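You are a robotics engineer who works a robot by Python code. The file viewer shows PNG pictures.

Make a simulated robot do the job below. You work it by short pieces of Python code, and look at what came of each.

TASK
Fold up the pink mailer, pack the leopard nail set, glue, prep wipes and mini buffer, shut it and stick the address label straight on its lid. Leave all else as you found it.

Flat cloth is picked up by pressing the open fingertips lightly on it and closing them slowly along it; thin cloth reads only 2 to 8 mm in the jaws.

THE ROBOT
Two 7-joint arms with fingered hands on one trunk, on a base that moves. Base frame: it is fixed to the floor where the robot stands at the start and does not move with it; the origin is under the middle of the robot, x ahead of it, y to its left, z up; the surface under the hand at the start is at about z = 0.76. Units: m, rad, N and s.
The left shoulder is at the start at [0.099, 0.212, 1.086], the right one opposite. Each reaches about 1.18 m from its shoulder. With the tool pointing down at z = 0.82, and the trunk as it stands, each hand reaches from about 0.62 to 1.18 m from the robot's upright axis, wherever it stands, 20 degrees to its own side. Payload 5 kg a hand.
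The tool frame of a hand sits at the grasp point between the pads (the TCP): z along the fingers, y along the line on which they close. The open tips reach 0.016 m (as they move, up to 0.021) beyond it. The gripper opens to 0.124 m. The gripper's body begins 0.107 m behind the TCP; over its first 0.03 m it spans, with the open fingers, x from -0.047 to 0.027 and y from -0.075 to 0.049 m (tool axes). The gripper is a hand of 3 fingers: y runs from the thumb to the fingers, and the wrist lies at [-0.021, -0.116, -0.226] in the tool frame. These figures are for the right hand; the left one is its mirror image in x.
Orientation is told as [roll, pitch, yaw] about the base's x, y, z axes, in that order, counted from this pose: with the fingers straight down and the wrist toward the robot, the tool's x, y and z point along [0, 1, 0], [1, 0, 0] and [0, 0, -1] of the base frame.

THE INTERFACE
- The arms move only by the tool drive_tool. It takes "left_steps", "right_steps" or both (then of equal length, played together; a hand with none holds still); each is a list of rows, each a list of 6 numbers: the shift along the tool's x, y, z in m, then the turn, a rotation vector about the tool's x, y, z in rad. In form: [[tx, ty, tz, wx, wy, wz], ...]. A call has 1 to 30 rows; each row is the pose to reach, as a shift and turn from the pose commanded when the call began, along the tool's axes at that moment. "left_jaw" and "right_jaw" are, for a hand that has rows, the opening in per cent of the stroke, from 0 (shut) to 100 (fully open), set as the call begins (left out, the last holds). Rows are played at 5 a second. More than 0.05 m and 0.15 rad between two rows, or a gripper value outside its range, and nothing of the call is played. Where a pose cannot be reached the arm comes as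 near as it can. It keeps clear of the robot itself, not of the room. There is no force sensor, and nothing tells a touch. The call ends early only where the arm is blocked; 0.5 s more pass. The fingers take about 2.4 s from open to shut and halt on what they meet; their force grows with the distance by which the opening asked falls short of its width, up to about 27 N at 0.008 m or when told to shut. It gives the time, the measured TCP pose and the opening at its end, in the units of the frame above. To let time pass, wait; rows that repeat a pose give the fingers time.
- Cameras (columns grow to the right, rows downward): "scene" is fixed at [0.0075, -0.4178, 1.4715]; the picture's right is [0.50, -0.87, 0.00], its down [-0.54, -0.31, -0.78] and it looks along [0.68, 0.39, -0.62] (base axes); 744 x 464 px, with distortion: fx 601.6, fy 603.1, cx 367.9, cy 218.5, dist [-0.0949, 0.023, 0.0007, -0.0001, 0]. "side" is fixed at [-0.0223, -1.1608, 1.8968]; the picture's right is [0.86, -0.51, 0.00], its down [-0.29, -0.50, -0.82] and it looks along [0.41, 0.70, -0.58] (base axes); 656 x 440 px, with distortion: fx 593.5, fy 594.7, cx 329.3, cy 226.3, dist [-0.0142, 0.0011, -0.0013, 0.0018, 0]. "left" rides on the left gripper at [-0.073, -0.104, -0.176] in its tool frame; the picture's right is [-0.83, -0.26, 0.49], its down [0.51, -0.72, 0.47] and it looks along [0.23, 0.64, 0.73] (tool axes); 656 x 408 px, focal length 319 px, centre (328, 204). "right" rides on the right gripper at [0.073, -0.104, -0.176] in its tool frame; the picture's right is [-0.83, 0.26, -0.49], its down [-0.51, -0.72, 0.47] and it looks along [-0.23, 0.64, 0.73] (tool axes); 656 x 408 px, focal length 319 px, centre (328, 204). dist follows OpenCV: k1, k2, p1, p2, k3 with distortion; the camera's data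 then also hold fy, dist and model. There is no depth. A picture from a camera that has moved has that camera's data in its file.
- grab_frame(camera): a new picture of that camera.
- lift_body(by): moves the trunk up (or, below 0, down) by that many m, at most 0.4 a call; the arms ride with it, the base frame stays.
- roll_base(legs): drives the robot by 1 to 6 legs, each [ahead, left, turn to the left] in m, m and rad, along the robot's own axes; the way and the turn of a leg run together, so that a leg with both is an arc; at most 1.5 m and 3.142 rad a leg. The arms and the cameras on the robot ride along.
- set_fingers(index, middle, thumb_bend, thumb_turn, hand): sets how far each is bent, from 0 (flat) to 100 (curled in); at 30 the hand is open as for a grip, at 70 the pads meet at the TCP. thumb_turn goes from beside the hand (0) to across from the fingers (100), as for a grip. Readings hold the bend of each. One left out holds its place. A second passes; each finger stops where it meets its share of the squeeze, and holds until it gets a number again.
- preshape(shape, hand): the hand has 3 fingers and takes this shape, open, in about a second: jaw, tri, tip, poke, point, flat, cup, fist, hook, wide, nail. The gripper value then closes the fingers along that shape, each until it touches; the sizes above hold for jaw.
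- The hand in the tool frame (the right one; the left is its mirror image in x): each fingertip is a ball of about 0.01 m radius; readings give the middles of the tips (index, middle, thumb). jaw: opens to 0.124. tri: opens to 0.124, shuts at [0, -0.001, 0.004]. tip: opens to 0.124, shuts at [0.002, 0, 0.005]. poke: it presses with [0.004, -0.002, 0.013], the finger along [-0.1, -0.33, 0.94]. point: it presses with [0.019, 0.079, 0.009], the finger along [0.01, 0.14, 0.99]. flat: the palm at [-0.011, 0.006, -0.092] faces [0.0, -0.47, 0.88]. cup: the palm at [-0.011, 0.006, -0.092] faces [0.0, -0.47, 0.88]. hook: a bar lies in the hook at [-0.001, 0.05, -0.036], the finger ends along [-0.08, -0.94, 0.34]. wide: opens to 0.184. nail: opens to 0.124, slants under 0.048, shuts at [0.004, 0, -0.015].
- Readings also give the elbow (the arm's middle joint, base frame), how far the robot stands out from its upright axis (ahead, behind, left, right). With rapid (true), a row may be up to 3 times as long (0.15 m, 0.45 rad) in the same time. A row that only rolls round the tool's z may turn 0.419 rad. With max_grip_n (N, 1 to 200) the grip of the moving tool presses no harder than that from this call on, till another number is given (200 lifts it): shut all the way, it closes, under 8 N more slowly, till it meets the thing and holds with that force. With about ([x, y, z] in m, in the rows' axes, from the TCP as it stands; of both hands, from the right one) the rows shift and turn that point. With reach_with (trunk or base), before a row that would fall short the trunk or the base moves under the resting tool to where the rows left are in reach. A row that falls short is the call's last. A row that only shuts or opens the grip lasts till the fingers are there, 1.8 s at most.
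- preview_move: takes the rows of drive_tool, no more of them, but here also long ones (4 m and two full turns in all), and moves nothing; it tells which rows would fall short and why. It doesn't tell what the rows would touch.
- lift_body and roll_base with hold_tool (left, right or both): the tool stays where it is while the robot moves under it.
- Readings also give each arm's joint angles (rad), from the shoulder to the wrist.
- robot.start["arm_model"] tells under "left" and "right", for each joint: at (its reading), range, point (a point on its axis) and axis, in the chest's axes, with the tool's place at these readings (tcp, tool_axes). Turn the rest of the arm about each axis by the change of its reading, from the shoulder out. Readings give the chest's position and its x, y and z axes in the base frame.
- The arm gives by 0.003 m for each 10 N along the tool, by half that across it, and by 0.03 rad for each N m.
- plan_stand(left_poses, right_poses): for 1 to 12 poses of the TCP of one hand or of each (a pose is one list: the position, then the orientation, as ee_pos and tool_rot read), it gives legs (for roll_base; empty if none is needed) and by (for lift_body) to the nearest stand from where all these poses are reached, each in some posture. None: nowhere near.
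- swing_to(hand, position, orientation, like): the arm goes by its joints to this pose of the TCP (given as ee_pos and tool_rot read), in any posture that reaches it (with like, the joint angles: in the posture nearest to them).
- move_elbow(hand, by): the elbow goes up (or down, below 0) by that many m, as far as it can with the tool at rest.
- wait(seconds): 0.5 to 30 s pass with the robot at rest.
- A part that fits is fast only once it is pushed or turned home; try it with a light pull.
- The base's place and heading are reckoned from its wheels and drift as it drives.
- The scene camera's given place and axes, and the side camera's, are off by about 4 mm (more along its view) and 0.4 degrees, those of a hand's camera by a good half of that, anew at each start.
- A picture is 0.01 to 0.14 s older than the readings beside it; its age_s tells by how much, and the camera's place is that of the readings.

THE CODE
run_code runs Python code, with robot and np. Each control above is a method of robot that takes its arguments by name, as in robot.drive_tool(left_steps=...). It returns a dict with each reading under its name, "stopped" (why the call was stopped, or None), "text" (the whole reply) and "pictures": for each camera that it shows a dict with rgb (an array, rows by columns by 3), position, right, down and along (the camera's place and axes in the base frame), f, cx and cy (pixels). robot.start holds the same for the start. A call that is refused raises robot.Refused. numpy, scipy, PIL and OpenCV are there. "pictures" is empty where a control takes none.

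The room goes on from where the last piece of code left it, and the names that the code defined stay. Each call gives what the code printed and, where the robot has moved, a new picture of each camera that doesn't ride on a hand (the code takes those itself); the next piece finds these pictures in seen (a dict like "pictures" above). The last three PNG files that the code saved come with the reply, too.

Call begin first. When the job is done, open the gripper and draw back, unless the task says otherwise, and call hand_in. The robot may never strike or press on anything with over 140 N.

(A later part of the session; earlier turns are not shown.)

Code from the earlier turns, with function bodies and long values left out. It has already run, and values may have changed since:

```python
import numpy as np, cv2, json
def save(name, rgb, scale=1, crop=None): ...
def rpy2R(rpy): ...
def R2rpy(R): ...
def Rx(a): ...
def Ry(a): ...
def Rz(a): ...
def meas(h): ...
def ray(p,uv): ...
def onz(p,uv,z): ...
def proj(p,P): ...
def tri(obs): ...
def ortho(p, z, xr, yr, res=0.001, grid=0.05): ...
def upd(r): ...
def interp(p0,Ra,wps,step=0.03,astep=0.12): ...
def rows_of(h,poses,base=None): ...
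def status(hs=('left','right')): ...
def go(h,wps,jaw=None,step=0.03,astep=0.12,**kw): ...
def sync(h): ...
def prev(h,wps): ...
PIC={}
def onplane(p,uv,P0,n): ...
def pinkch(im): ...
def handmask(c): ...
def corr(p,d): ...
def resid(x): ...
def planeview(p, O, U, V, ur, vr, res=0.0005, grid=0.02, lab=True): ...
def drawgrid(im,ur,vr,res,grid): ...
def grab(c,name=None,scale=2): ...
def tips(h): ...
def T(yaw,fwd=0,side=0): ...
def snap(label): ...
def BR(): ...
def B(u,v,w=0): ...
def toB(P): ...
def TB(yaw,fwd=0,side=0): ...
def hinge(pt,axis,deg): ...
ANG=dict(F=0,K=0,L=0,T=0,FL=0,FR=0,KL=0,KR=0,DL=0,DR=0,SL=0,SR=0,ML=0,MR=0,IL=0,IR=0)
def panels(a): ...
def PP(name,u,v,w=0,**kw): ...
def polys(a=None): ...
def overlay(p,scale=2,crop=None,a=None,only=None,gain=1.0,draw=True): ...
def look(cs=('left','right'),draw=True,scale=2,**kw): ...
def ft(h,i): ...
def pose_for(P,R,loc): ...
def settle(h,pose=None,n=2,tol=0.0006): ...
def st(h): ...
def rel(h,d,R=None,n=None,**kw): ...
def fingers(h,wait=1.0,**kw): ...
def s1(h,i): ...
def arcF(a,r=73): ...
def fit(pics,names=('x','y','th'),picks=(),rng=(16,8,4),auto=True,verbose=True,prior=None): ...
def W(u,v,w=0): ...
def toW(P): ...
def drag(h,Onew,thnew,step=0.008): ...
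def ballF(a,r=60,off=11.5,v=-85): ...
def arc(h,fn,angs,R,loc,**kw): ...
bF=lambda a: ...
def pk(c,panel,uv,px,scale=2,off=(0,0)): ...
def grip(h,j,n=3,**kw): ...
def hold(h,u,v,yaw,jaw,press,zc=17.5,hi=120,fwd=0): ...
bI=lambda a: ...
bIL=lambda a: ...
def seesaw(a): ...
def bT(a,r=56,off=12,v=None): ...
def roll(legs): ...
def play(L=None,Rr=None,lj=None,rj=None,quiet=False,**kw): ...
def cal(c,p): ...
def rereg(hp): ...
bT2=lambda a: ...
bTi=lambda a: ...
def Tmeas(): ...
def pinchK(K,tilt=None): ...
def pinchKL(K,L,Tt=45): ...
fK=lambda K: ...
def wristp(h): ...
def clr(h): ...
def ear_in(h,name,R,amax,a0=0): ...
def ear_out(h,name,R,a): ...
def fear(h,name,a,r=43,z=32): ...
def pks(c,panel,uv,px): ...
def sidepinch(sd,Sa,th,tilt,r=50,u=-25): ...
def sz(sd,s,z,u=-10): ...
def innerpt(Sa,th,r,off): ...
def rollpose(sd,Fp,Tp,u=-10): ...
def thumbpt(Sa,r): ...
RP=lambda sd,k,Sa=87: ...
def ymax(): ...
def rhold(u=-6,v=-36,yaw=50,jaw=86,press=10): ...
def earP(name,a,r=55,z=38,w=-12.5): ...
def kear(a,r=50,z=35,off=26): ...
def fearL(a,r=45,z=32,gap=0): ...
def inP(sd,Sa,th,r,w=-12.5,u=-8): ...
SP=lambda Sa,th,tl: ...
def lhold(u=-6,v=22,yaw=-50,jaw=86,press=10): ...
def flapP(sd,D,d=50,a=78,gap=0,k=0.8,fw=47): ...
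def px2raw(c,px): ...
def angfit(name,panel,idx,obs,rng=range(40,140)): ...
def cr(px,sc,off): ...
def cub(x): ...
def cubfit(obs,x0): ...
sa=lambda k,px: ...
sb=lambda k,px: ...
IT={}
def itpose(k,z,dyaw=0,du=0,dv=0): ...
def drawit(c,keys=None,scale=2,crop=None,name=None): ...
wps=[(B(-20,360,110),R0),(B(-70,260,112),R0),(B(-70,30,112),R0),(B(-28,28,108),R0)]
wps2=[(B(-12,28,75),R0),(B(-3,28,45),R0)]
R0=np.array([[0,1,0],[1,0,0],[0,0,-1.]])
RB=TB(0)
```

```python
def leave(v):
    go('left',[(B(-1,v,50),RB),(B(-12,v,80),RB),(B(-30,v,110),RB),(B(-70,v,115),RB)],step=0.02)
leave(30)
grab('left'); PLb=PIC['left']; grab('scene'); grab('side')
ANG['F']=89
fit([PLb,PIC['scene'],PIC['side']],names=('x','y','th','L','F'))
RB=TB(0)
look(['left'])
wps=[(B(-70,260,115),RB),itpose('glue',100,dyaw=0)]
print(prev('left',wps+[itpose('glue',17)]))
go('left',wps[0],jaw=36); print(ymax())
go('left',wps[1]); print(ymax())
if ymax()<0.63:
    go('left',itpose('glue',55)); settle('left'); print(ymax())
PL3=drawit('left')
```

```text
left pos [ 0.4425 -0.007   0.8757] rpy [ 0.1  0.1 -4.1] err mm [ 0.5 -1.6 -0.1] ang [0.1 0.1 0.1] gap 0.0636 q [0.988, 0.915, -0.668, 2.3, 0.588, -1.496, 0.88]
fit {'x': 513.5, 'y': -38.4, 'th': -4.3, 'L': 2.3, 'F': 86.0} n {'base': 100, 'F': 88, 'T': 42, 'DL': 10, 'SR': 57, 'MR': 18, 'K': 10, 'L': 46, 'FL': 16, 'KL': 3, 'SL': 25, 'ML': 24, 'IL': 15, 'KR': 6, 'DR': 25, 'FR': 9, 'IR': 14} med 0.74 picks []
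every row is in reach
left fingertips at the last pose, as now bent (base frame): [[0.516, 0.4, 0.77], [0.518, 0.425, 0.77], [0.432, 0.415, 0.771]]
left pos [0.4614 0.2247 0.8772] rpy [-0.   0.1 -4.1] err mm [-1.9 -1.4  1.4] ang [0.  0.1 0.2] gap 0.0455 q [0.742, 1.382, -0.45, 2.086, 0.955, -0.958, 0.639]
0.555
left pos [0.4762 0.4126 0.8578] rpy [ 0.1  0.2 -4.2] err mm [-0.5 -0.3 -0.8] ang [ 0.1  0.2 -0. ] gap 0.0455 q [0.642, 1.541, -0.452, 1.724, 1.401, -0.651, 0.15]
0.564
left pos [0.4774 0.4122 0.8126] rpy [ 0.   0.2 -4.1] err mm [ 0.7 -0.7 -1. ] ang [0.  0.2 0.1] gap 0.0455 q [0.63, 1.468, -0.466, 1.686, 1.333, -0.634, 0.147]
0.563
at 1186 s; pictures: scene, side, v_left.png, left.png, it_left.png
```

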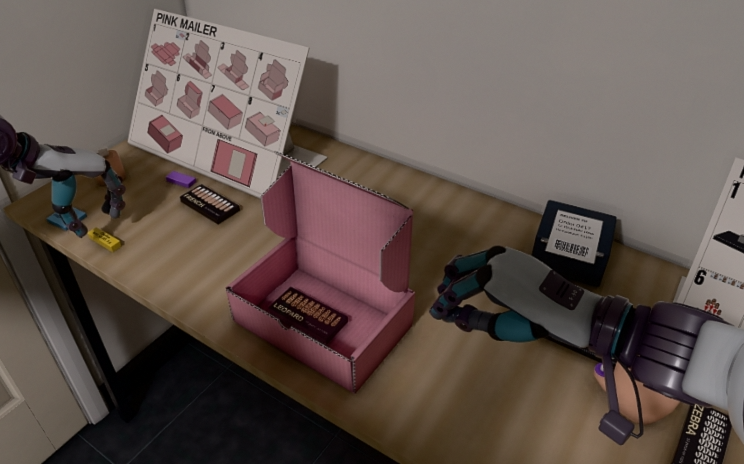

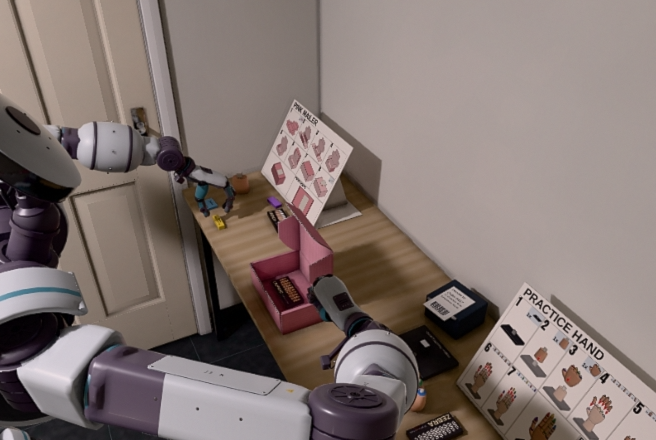

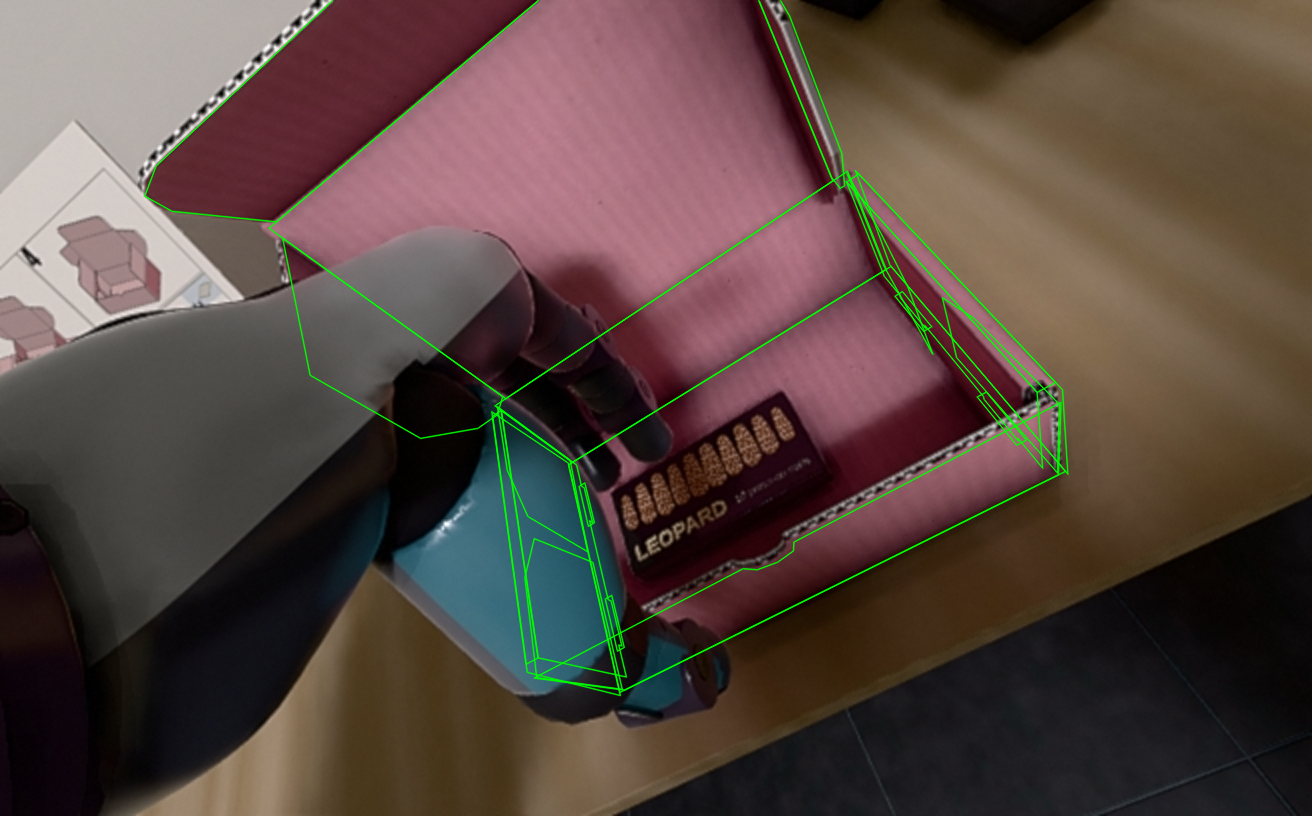

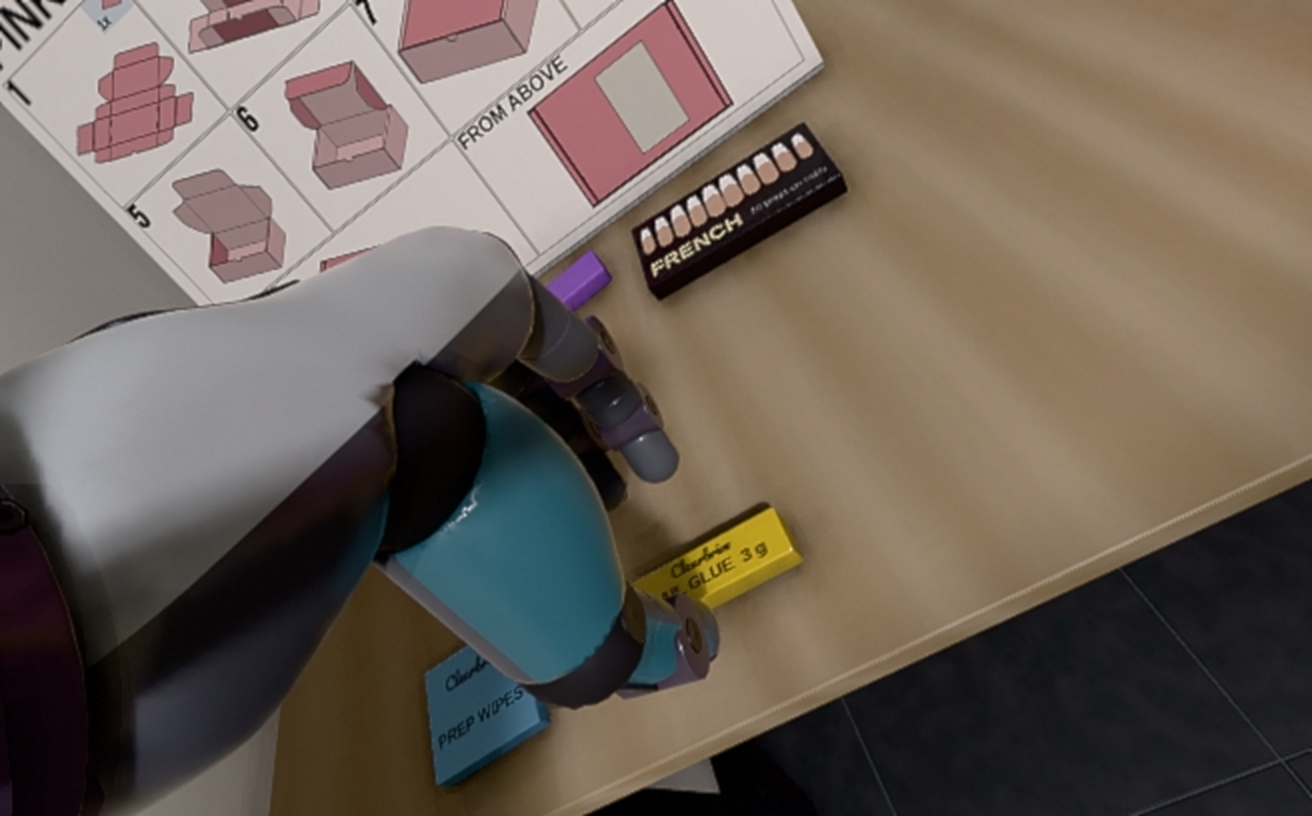

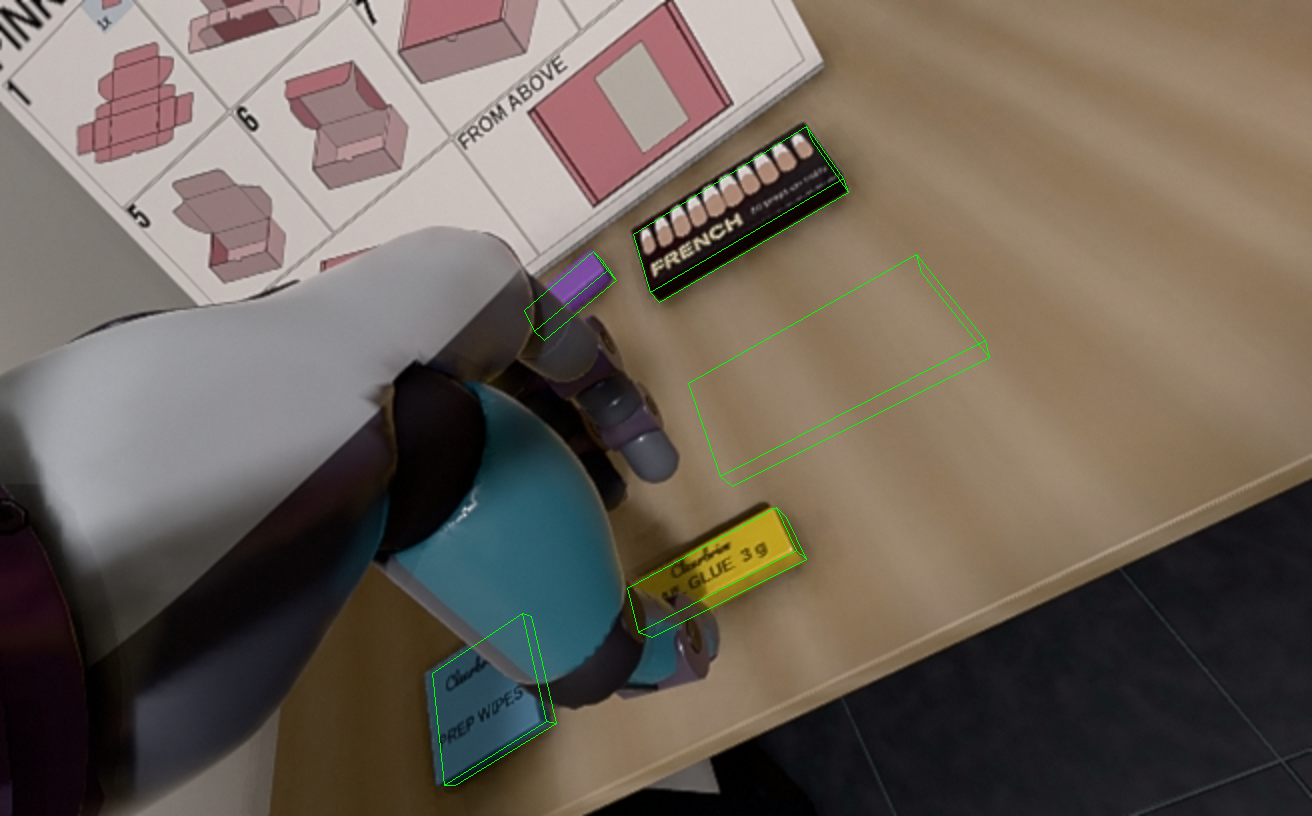

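```python
IT['glue'][1]+=2; IT['glue'][5]=14
IT['wipes'][1]+=3; IT['wipes'][5]=8; IT['buf'][0]+=2; IT['buf'][1]+=1; IT['buf'][5]=12
go('left',[itpose('glue',30,dv=-2),itpose('glue',17,dv=-2)],step=0.012); settle('left'); st('left')
grip('left',0,n=4,max_grip_n=6)
st('left')
rel('left',(0,0,30),step=0.008)
st('left')
look(['left'],draw=False)
```

```text
left pos [0.477  0.4116 0.7772] rpy [-0.4  0.1 -4.1] err mm [ 0.4 -1.3  1.6] ang [-0.4  0.1  0.1] gap 0.0455 q [0.651, 1.429, -0.531, 1.649, 1.314, -0.585, 0.134]
left tcpB [-71.4 447.7  15.3] err [-0.5  0.5  0.5] ang [-0.2 -0.  -0.2] tipsB [[-39.8, 439.0, 10.2], [-38.8, 462.5, 10.9], [-104.1, 447.0, 11.6]] loc [[-8.7, 31.6, 5.2], [14.8, 32.6, 4.4], [-0.7, -32.7, 3.7]]
left gap 0.0156 loc [[-9.1, 15.0, 6.0], [15.6, 16.3, 4.7], [0.4, -25.9, 4.1]]
left tcpB [-73.6 448.1  14.7] err [-2.8  0.9 -0.1] ang [-0.   0.3 -0.1] tipsB [[-58.6, 439.0, 8.6], [-57.3, 463.7, 9.9], [-99.5, 448.5, 10.8]] loc [[-9.1, 15.0, 6.0], [15.6, 16.3, 4.7], [0.4, -25.9, 4.1]]
left tcpB [-72.8 447.   42.6] err [-2.  -0.2 -2.2] ang [-0.2 -0.2 -0.1] tipsB [[-59.6, 438.2, 38.4], [-57.8, 462.6, 37.2], [-95.3, 447.1, 38.5]] loc [[-8.8, 13.2, 4.3], [15.6, 15.0, 5.4], [0.2, -22.5, 4.0]]
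at 1192 s; pictures: scene, side, v_left.png
```

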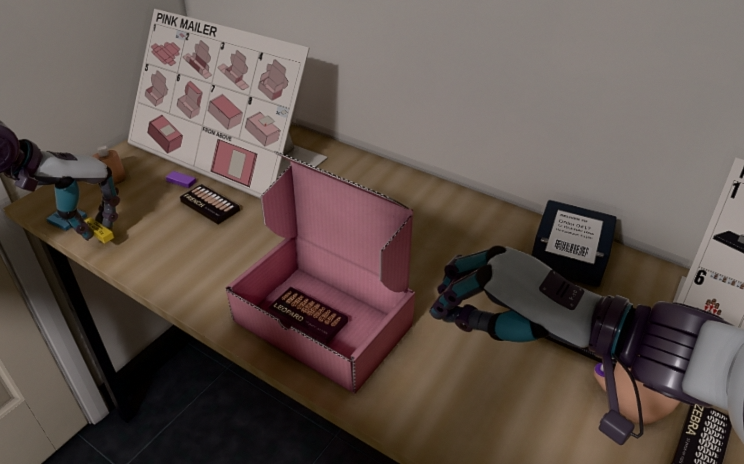

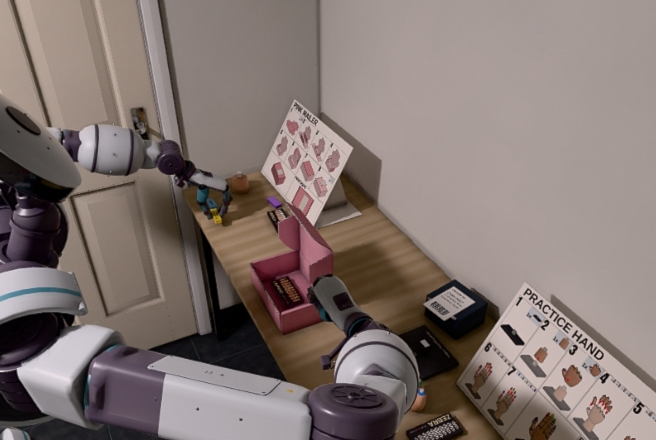

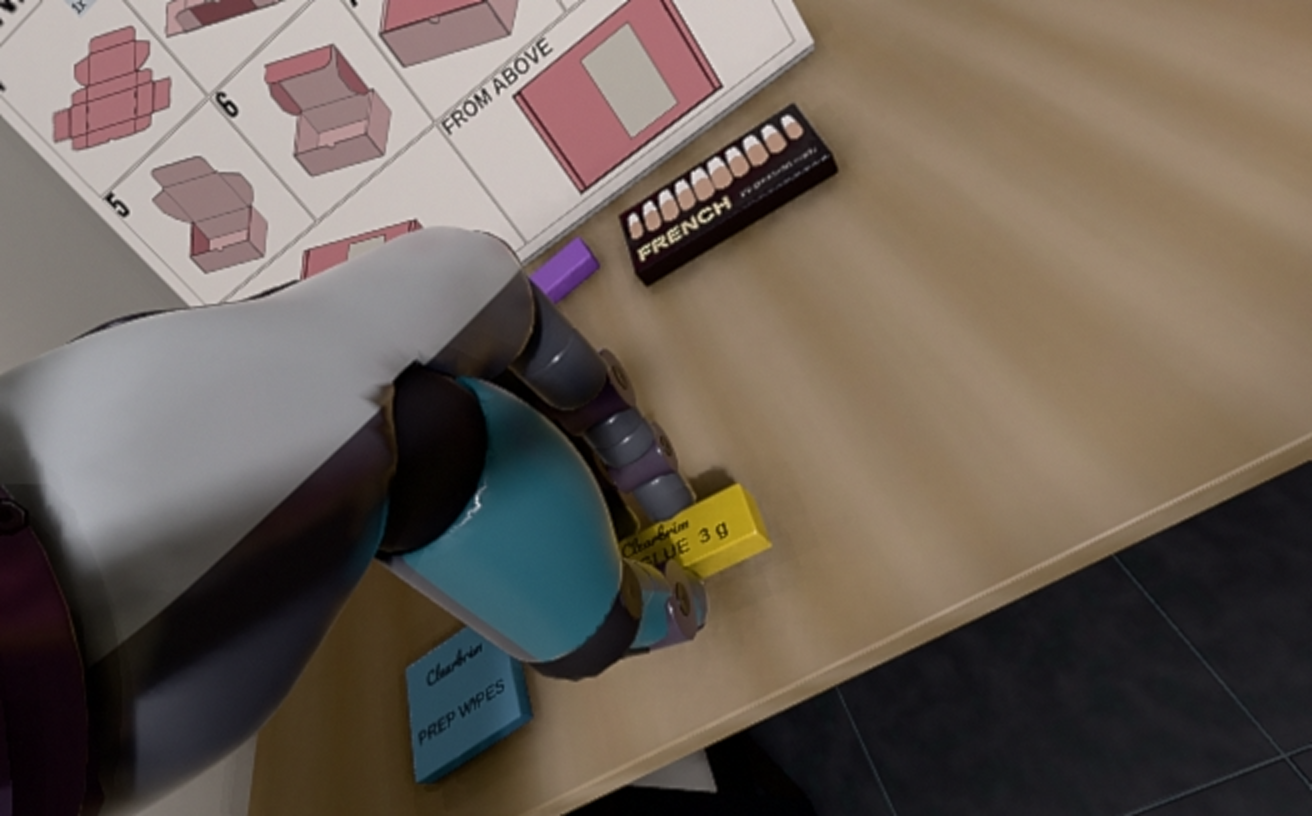

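```python
wps=[(B(-70,420,112),RB),(B(-70,260,115),RB),(B(-70,32,115),RB),(B(-28,32,110),RB)]
wps2=[(B(-10,32,75),RB),(B(-1,32,45),RB)]
go('left',wps,step=0.03); print(ymax()); st('left')
go('left',wps2,step=0.015); st('left')
go('left',[(B(-1,32,29.5),RB)],step=0.006); settle('left'); st('left')
look(['left'],draw=False,gain=1.5)
```

```text
left pos [ 0.4887 -0.0031  0.8704] rpy [-0.1 -0.1 -4.4] err mm [ 0.7  1.3 -0.4] ang [-0.1 -0.1 -0. ] gap 0.0117 q [1.031, 0.867, -0.67, 2.183, 0.602, -1.456, 0.81]
0.444
left tcpB [-27.4  33.3 109.6] err [ 0.6  1.3 -0.4] ang [-0.1 -0.1 -0. ] tipsB [[-14.1, 24.5, 105.3], [-12.3, 48.9, 104.2], [-49.8, 33.5, 105.6]] loc [[-8.8, 13.2, 4.3], [15.6, 15.0, 5.4], [0.2, -22.5, 4.0]]
left pos [ 0.5121 -0.0066  0.8044] rpy [ 0.  -0.1 -4.4] err mm [-2.8 -0.2 -1.4] ang [-0.  -0.1 -0. ] gap 0.0117 q [0.986, 0.826, -0.723, 2.066, 0.517, -1.335, 0.789]
left tcpB [-3.8 31.6 43.6] err [-2.8 -0.4 -1.4] ang [-0.  -0.1 -0. ] tipsB [[9.5, 22.8, 39.3], [11.3, 47.2, 38.2], [-26.2, 31.8, 39.6]] loc [[-8.8, 13.2, 4.3], [15.6, 15.0, 5.4], [0.2, -22.5, 4.0]]
left pos [ 0.5119 -0.0031  0.7931] rpy [-0.2 -0.3 -4.2] err mm [-3.   3.3  2.8] ang [-0.2 -0.3  0.1] gap 0.0123 q [0.969, 0.824, -0.724, 2.054, 0.499, -1.309, 0.789]
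left tcpB [-0.8 31.  31.4] err [ 0.2 -1.   1.9] ang [-0.   0.1 -0.2] tipsB [[8.6, 24.0, 26.5], [12.7, 46.6, 27.9], [-25.8, 32.5, 28.0]] loc [[-7.0, 9.4, 4.9], [15.6, 13.5, 3.5], [1.4, -25.0, 3.4]]
at 1200 s; pictures: scene, side, v_left.png
```

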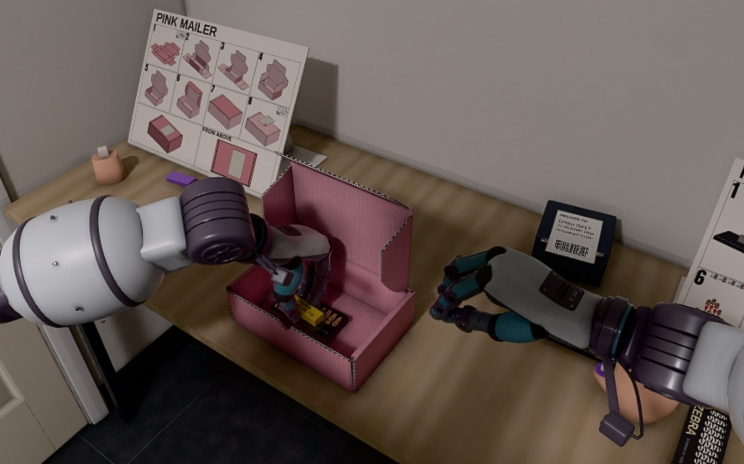

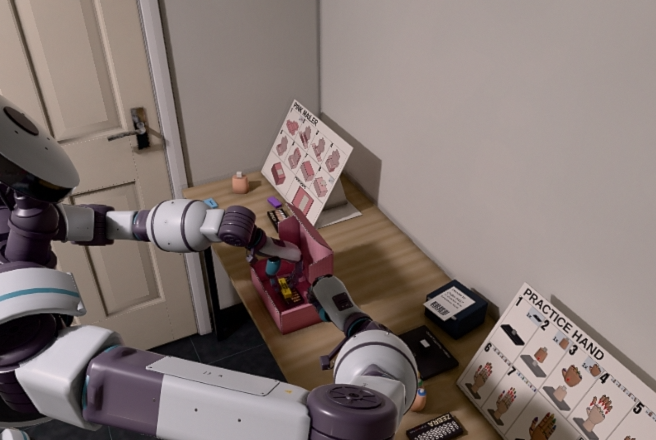

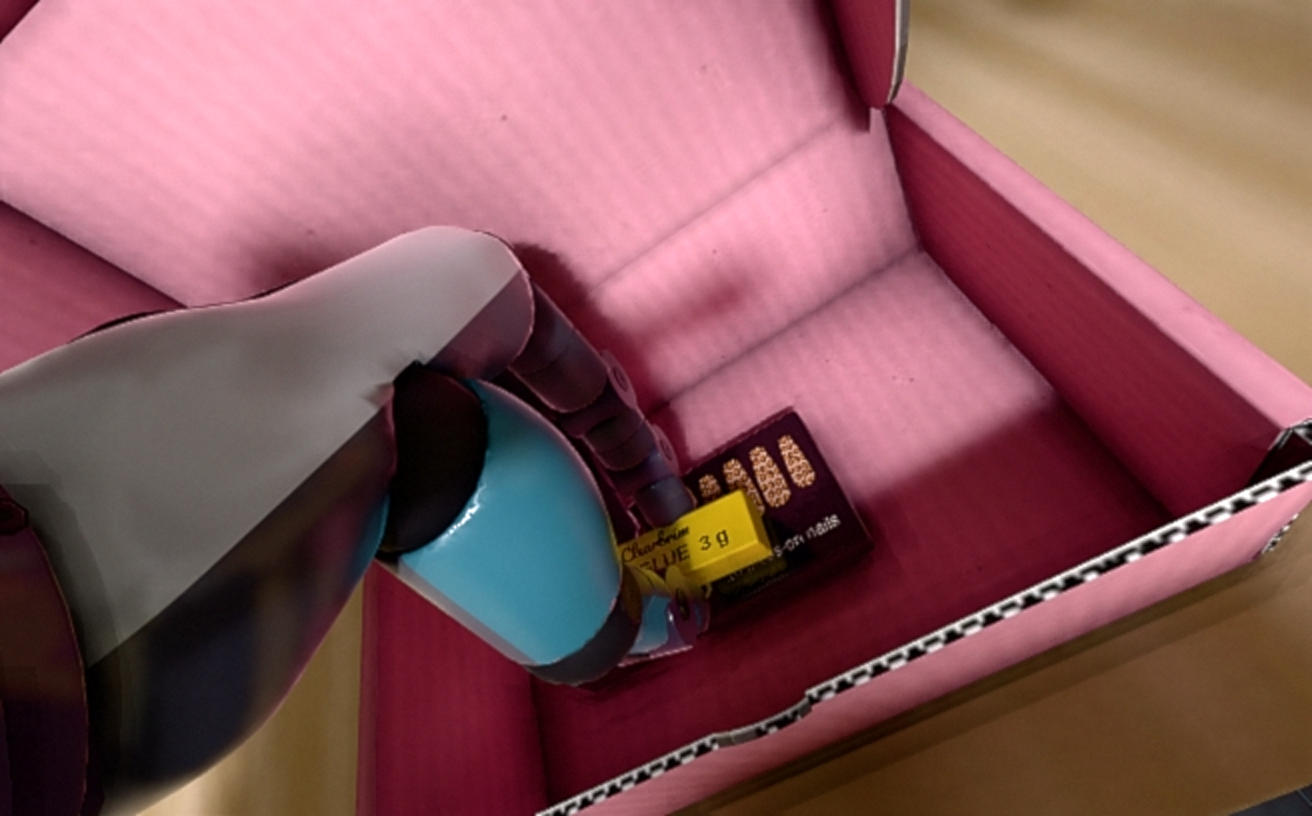

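```python
rel('left',(0,0,2))
grip('left',26,n=2)
leave(32)
look(['left'],draw=False,gain=1.3)
go('left',(B(-70,260,115),RB),jaw=58); print(ymax())
for dy in (0,90):
    print(dy, prev('left',[itpose('glue',110,dyaw=dy*0.4),itpose('wipes',90,dyaw=dy),itpose('wipes',17,dyaw=dy)]))
print([ (j['range']) for j in robot.start['arm_model']['left']['joints']] if 'joints' in robot.start['arm_model']['left'] else robot.start['arm_model']['left'].keys())
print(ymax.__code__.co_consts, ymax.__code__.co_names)
```

```text
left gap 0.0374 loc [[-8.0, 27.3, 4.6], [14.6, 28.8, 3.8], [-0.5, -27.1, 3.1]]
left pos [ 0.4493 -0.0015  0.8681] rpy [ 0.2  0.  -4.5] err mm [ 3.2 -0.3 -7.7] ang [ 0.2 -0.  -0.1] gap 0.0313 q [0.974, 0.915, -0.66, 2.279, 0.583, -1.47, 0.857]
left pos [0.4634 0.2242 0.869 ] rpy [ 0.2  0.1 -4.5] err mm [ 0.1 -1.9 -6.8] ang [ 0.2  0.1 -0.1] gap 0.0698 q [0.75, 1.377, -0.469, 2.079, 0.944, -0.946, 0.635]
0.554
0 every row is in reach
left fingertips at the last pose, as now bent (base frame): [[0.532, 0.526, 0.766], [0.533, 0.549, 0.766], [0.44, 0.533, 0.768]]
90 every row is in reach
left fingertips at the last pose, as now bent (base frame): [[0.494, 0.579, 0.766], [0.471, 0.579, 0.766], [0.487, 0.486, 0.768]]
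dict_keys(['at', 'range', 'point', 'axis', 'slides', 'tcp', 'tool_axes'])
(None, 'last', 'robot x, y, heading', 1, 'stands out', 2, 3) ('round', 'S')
at 1207 s; pictures: scene, side, v_left.png
```

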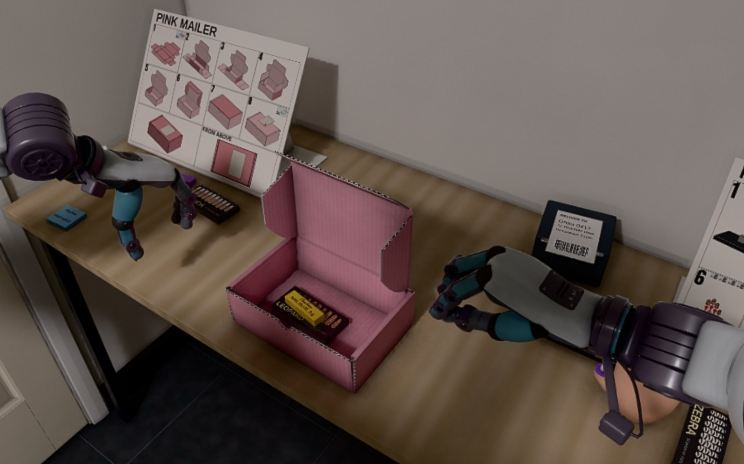

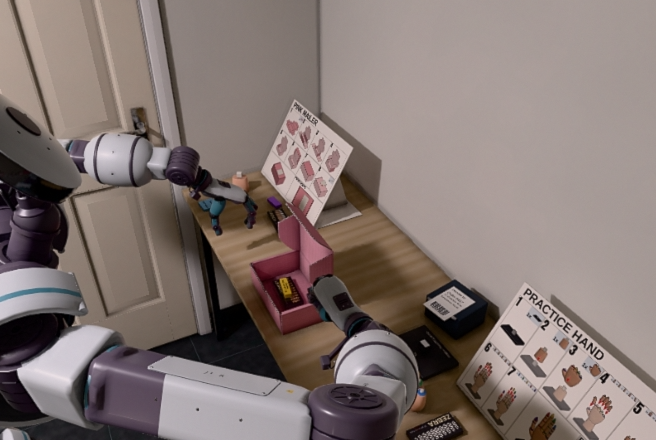

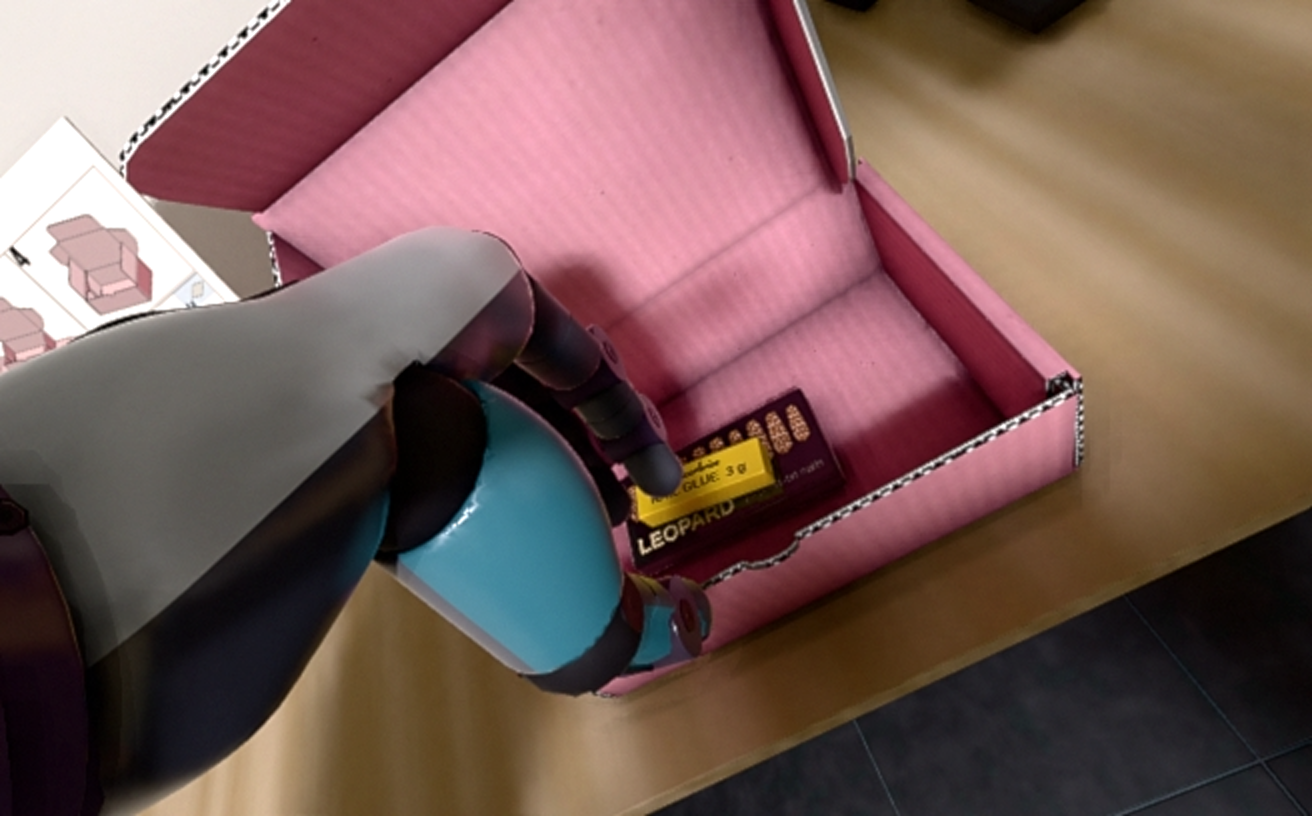

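```python
settle('left')
wps=[(np.array([0.47,0.33,0.875]),T(20)),(np.array([0.48,0.41,0.865]),T(45)),(np.array([0.484,0.48,0.855]),T(70)),itpose('wipes',80,dyaw=90),itpose('wipes',50,dyaw=90)]
for w in wps:
    go('left',w,jaw=62); print(ymax())
    if ymax()>0.635: break
settle('left')
PL4=drawit('left',keys=['wipes','buf','french'])
```

```text
left pos [0.471  0.3297 0.8755] rpy [-0.3  0.  20.5] err mm [ 1.  -0.3  0.5] ang [-0.3 -0.1  0.5] gap 0.0759 q [0.682, 1.459, -0.417, 1.99, 0.841, -1.011, 1.014]
0.556
left pos [0.4807 0.4091 0.8677] rpy [-0.1  0.3 45.3] err mm [ 0.7 -0.9  2.7] ang [-0.3  0.1  0.3] gap 0.0759 q [0.723, 1.374, -0.393, 1.864, 0.733, -1.253, 1.276]
0.549
left pos [0.4862 0.4817 0.8549] rpy [-0.   0.4 70. ] err mm [ 2.2  1.7 -0.1] ang [-0.4  0.1  0. ] gap 0.0759 q [0.827, 1.264, -0.412, 1.696, 0.642, -1.492, 1.487]
0.571
left pos [0.4877 0.5346 0.8363] rpy [ 0.2  0.2 91. ] err mm [ 3.3 -0.2 -2.3] ang [-0.2  0.2  0.1] gap 0.0759 q [0.937, 1.141, -0.421, 1.499, 0.543, -1.676, 1.635]
0.619
left pos [0.4862 0.5346 0.8088] rpy [ 0.2  0.2 91. ] err mm [ 1.8 -0.2  0.2] ang [-0.2  0.2  0.1] gap 0.0759 q [0.916, 1.129, -0.443, 1.477, 0.532, -1.634, 1.658]
0.619
at 1216 s; pictures: scene, side, left.png, it_left.png
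```

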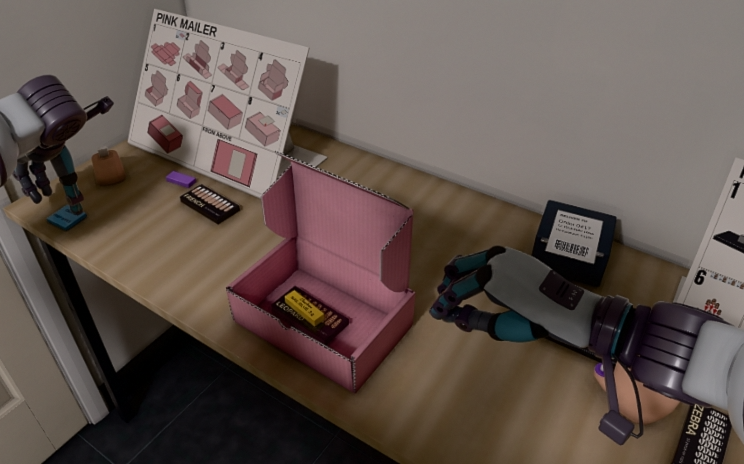

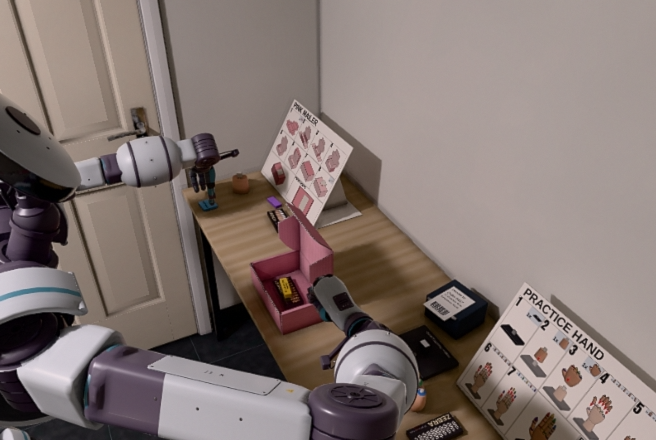

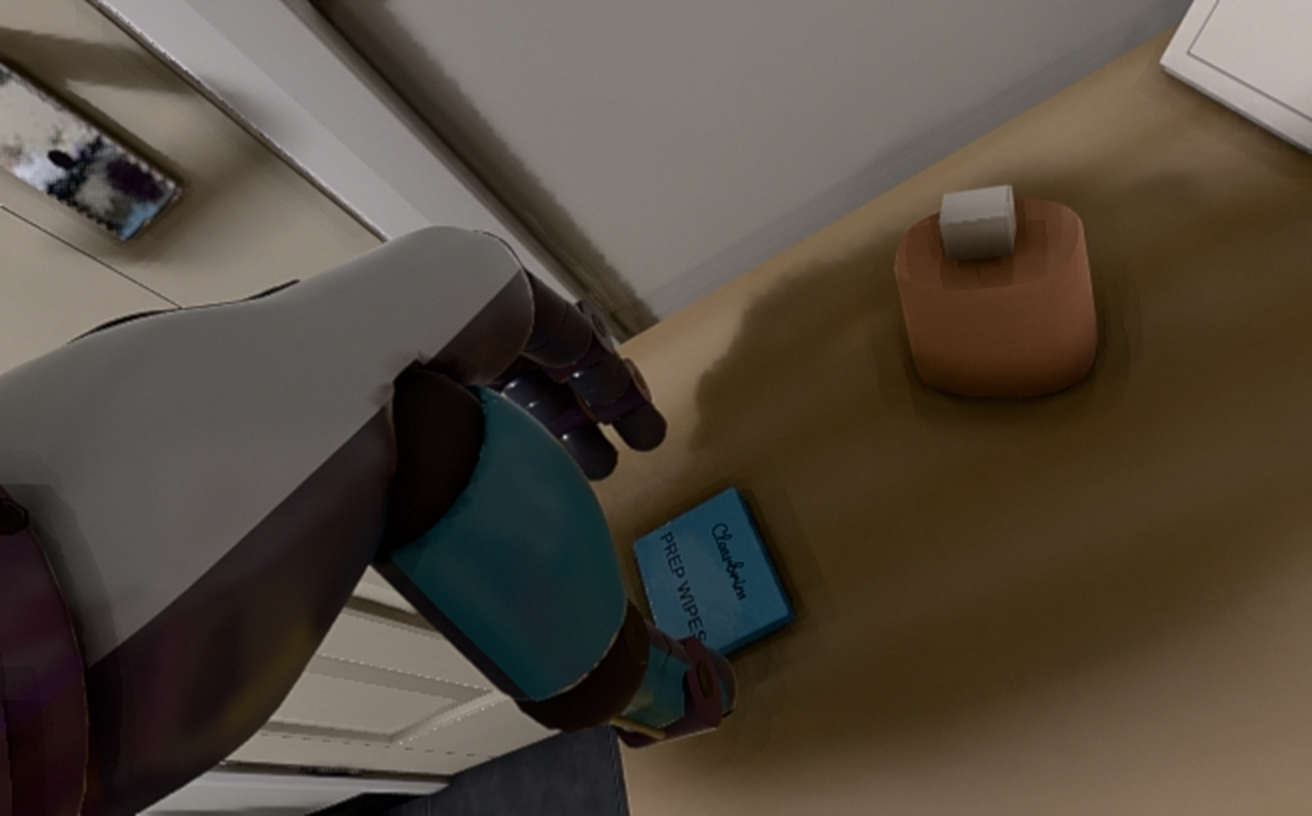

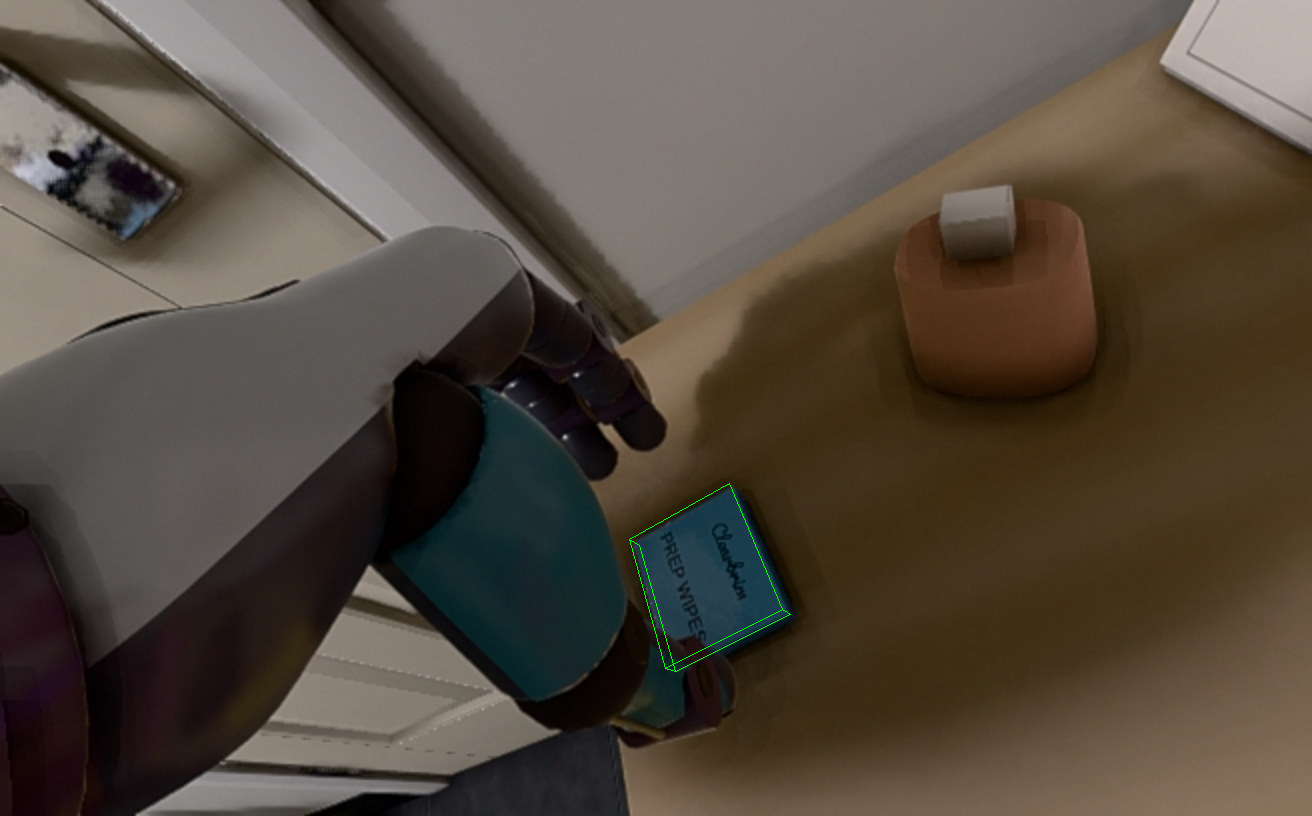

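```python
IT['wipes'][0]+=1.5; IT['wipes'][1]-=2
go('left',[itpose('wipes',28,dyaw=90,du=2),itpose('wipes',17,dyaw=90,du=2)],step=0.01); settle('left',n=1); st('left')
grip('left',0,n=4,max_grip_n=6)
st('left')
rel('left',(0,0,25),step=0.005)
st('left')
look(['left'],draw=False,gain=1.5)
```

```text
left pos [0.4886 0.5312 0.7764] rpy [ 0.2  0.2 91. ] err mm [ 0.7 -1.7  0.8] ang [-0.2  0.2  0.1] gap 0.0759 q [0.902, 1.094, -0.454, 1.442, 0.501, -1.597, 1.67]
left tcpB [-67.8 567.4  15.4] err [ 0.9 -0.3  0.6] ang [ 0.4 -0.4  0.1] tipsB [[-63.9, 615.9, 10.6], [-87.0, 612.9, 11.1], [-62.7, 518.2, 12.6]] loc [[-8.3, 47.9, 5.1], [14.9, 47.1, 4.5], [-0.5, -49.5, 2.5]]
left gap 0.0515 loc [[-8.3, 32.0, 4.9], [15.9, 32.9, 5.5], [-0.2, -40.5, 3.7]]
left tcpB [-68.  567.2  15.6] err [ 0.7 -0.5  0.8] ang [-0.1 -0.3  0.1] tipsB [[-62.7, 599.8, 10.7], [-86.8, 598.5, 10.0], [-64.0, 526.9, 11.9]] loc [[-8.3, 32.0, 4.9], [15.9, 32.9, 5.5], [-0.2, -40.5, 3.7]]
left tcpB [-68.5 568.3  38.7] err [ 0.2  0.6 -1.1] ang [ 0.2 -0.3  0.1] tipsB [[-63.1, 601.0, 33.9], [-87.6, 599.2, 34.8], [-65.1, 529.8, 35.0]] loc [[-8.3, 32.0, 4.9], [16.2, 32.5, 3.9], [0.2, -38.7, 3.6]]
at 1221 s; pictures: scene, side, v_left.png
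```

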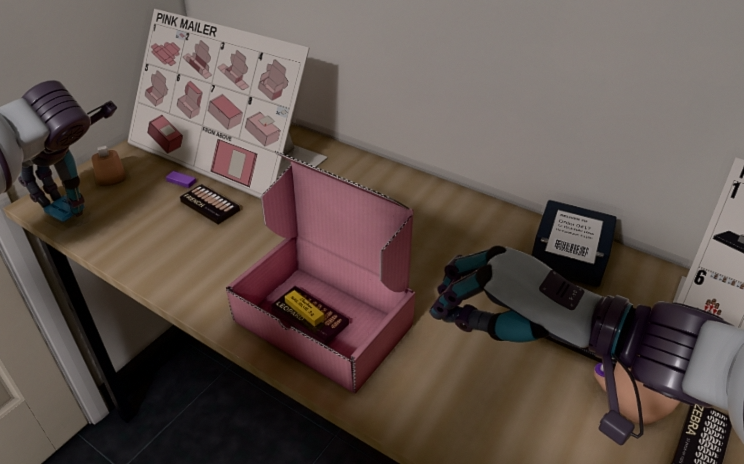

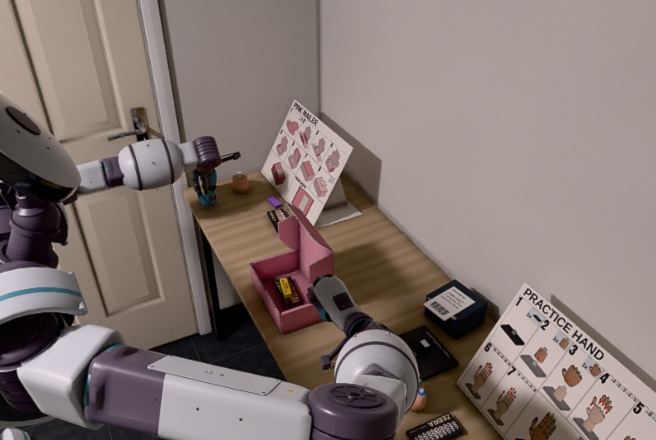

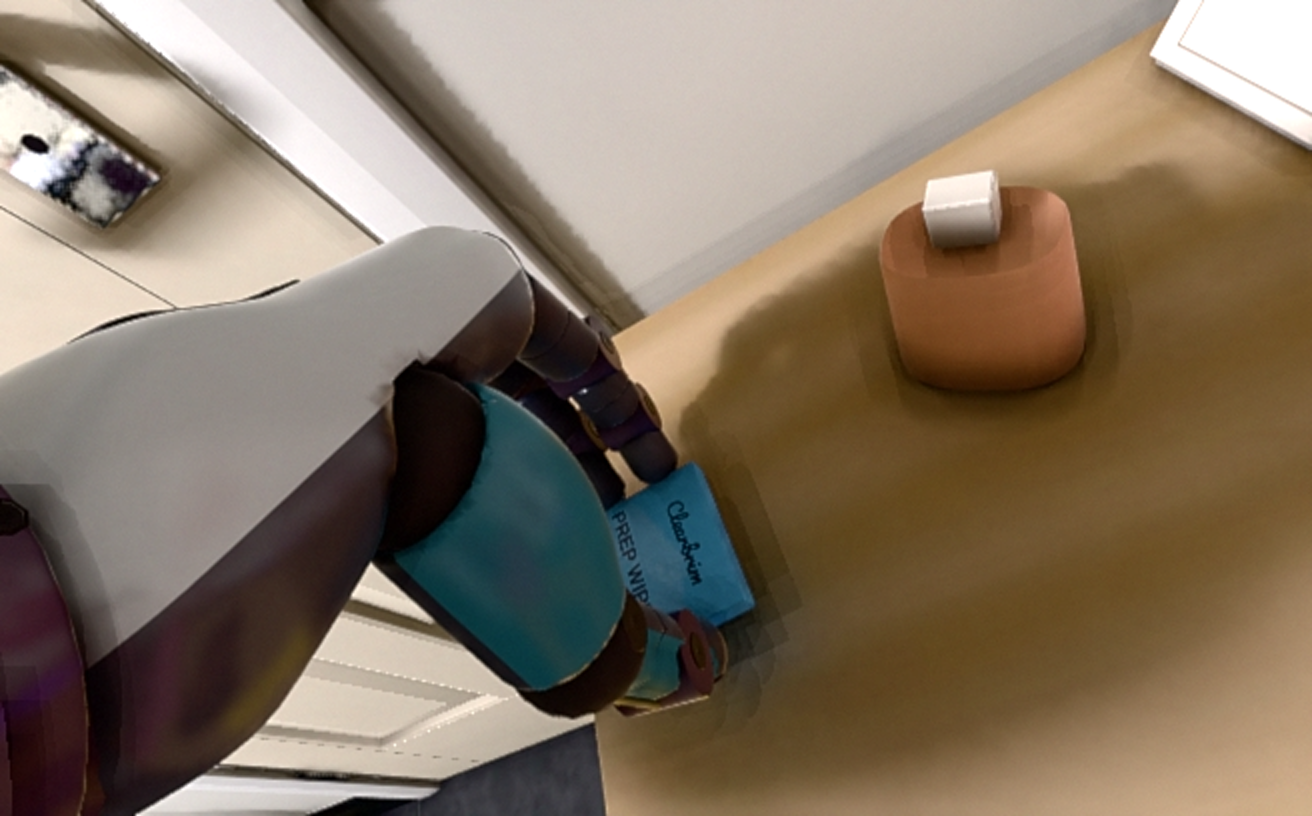

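```python
rel('right',(-10,-60,10),step=0.03)
wps=[(np.array([0.486,0.48,0.84]),T(70)),(np.array([0.48,0.41,0.86]),T(45)),(np.array([0.475,0.33,0.872]),T(20)),(B(-65,240,113),RB),(B(-65,30,113),RB),(B(-30,-10,110),RB),(B(-28,-60,108),RB)]
wps2=[(B(-10,-61,75),RB),(B(0,-62,45),RB)]
print(prev('left',wps+wps2+[(B(0,-62,18),RB)]))
go('left',wps,step=0.025,astep=0.1); print(ymax()); st('left')
go('left',wps2,step=0.015); st('left')
look(['left'],draw=False,gain=1.5)
```

```text
every row is in reach
left fingertips at the last pose, as now bent (base frame): [[0.539, -0.109, 0.772], [0.542, -0.085, 0.773], [0.469, -0.096, 0.773]]
left pos [ 0.4796 -0.0937  0.866 ] rpy [ 0.3 -0.3 -4.2] err mm [-1.4  2.4 -2.8] ang [ 0.3 -0.4  0.1] gap 0.0 q [1.091, 0.691, -0.789, 2.194, 0.461, -1.597, 0.894]
0.378
left tcpB [-29.6 -57.7 105.2] err [-1.6  2.3 -2.8] ang [ 0.3 -0.4  0.1] tipsB [[-22.2, -65.2, 101.0], [-24.9, -42.0, 101.4], [-36.4, -57.8, 101.6]] loc [[-7.5, 7.3, 4.2], [15.7, 4.7, 3.9], [-0.1, -6.8, 3.6]]
left pos [ 0.5057 -0.1005  0.8033] rpy [ 0.3 -0.3 -4.2] err mm [-3.1 -0.3 -2.5] ang [ 0.3 -0.4  0.1] gap 0.0 q [1.044, 0.658, -0.824, 2.072, 0.384, -1.471, 0.867]
left tcpB [ -3.  -62.5  42.5] err [-3.  -0.5 -2.5] ang [ 0.3 -0.4  0.1] tipsB [[4.3, -70.0, 38.3], [1.7, -46.8, 38.7], [-9.8, -62.6, 38.9]] loc [[-7.5, 7.3, 4.2], [15.7, 4.7, 3.9], [-0.1, -6.8, 3.6]]
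at 1232 s; pictures: scene, side, v_left.png
```

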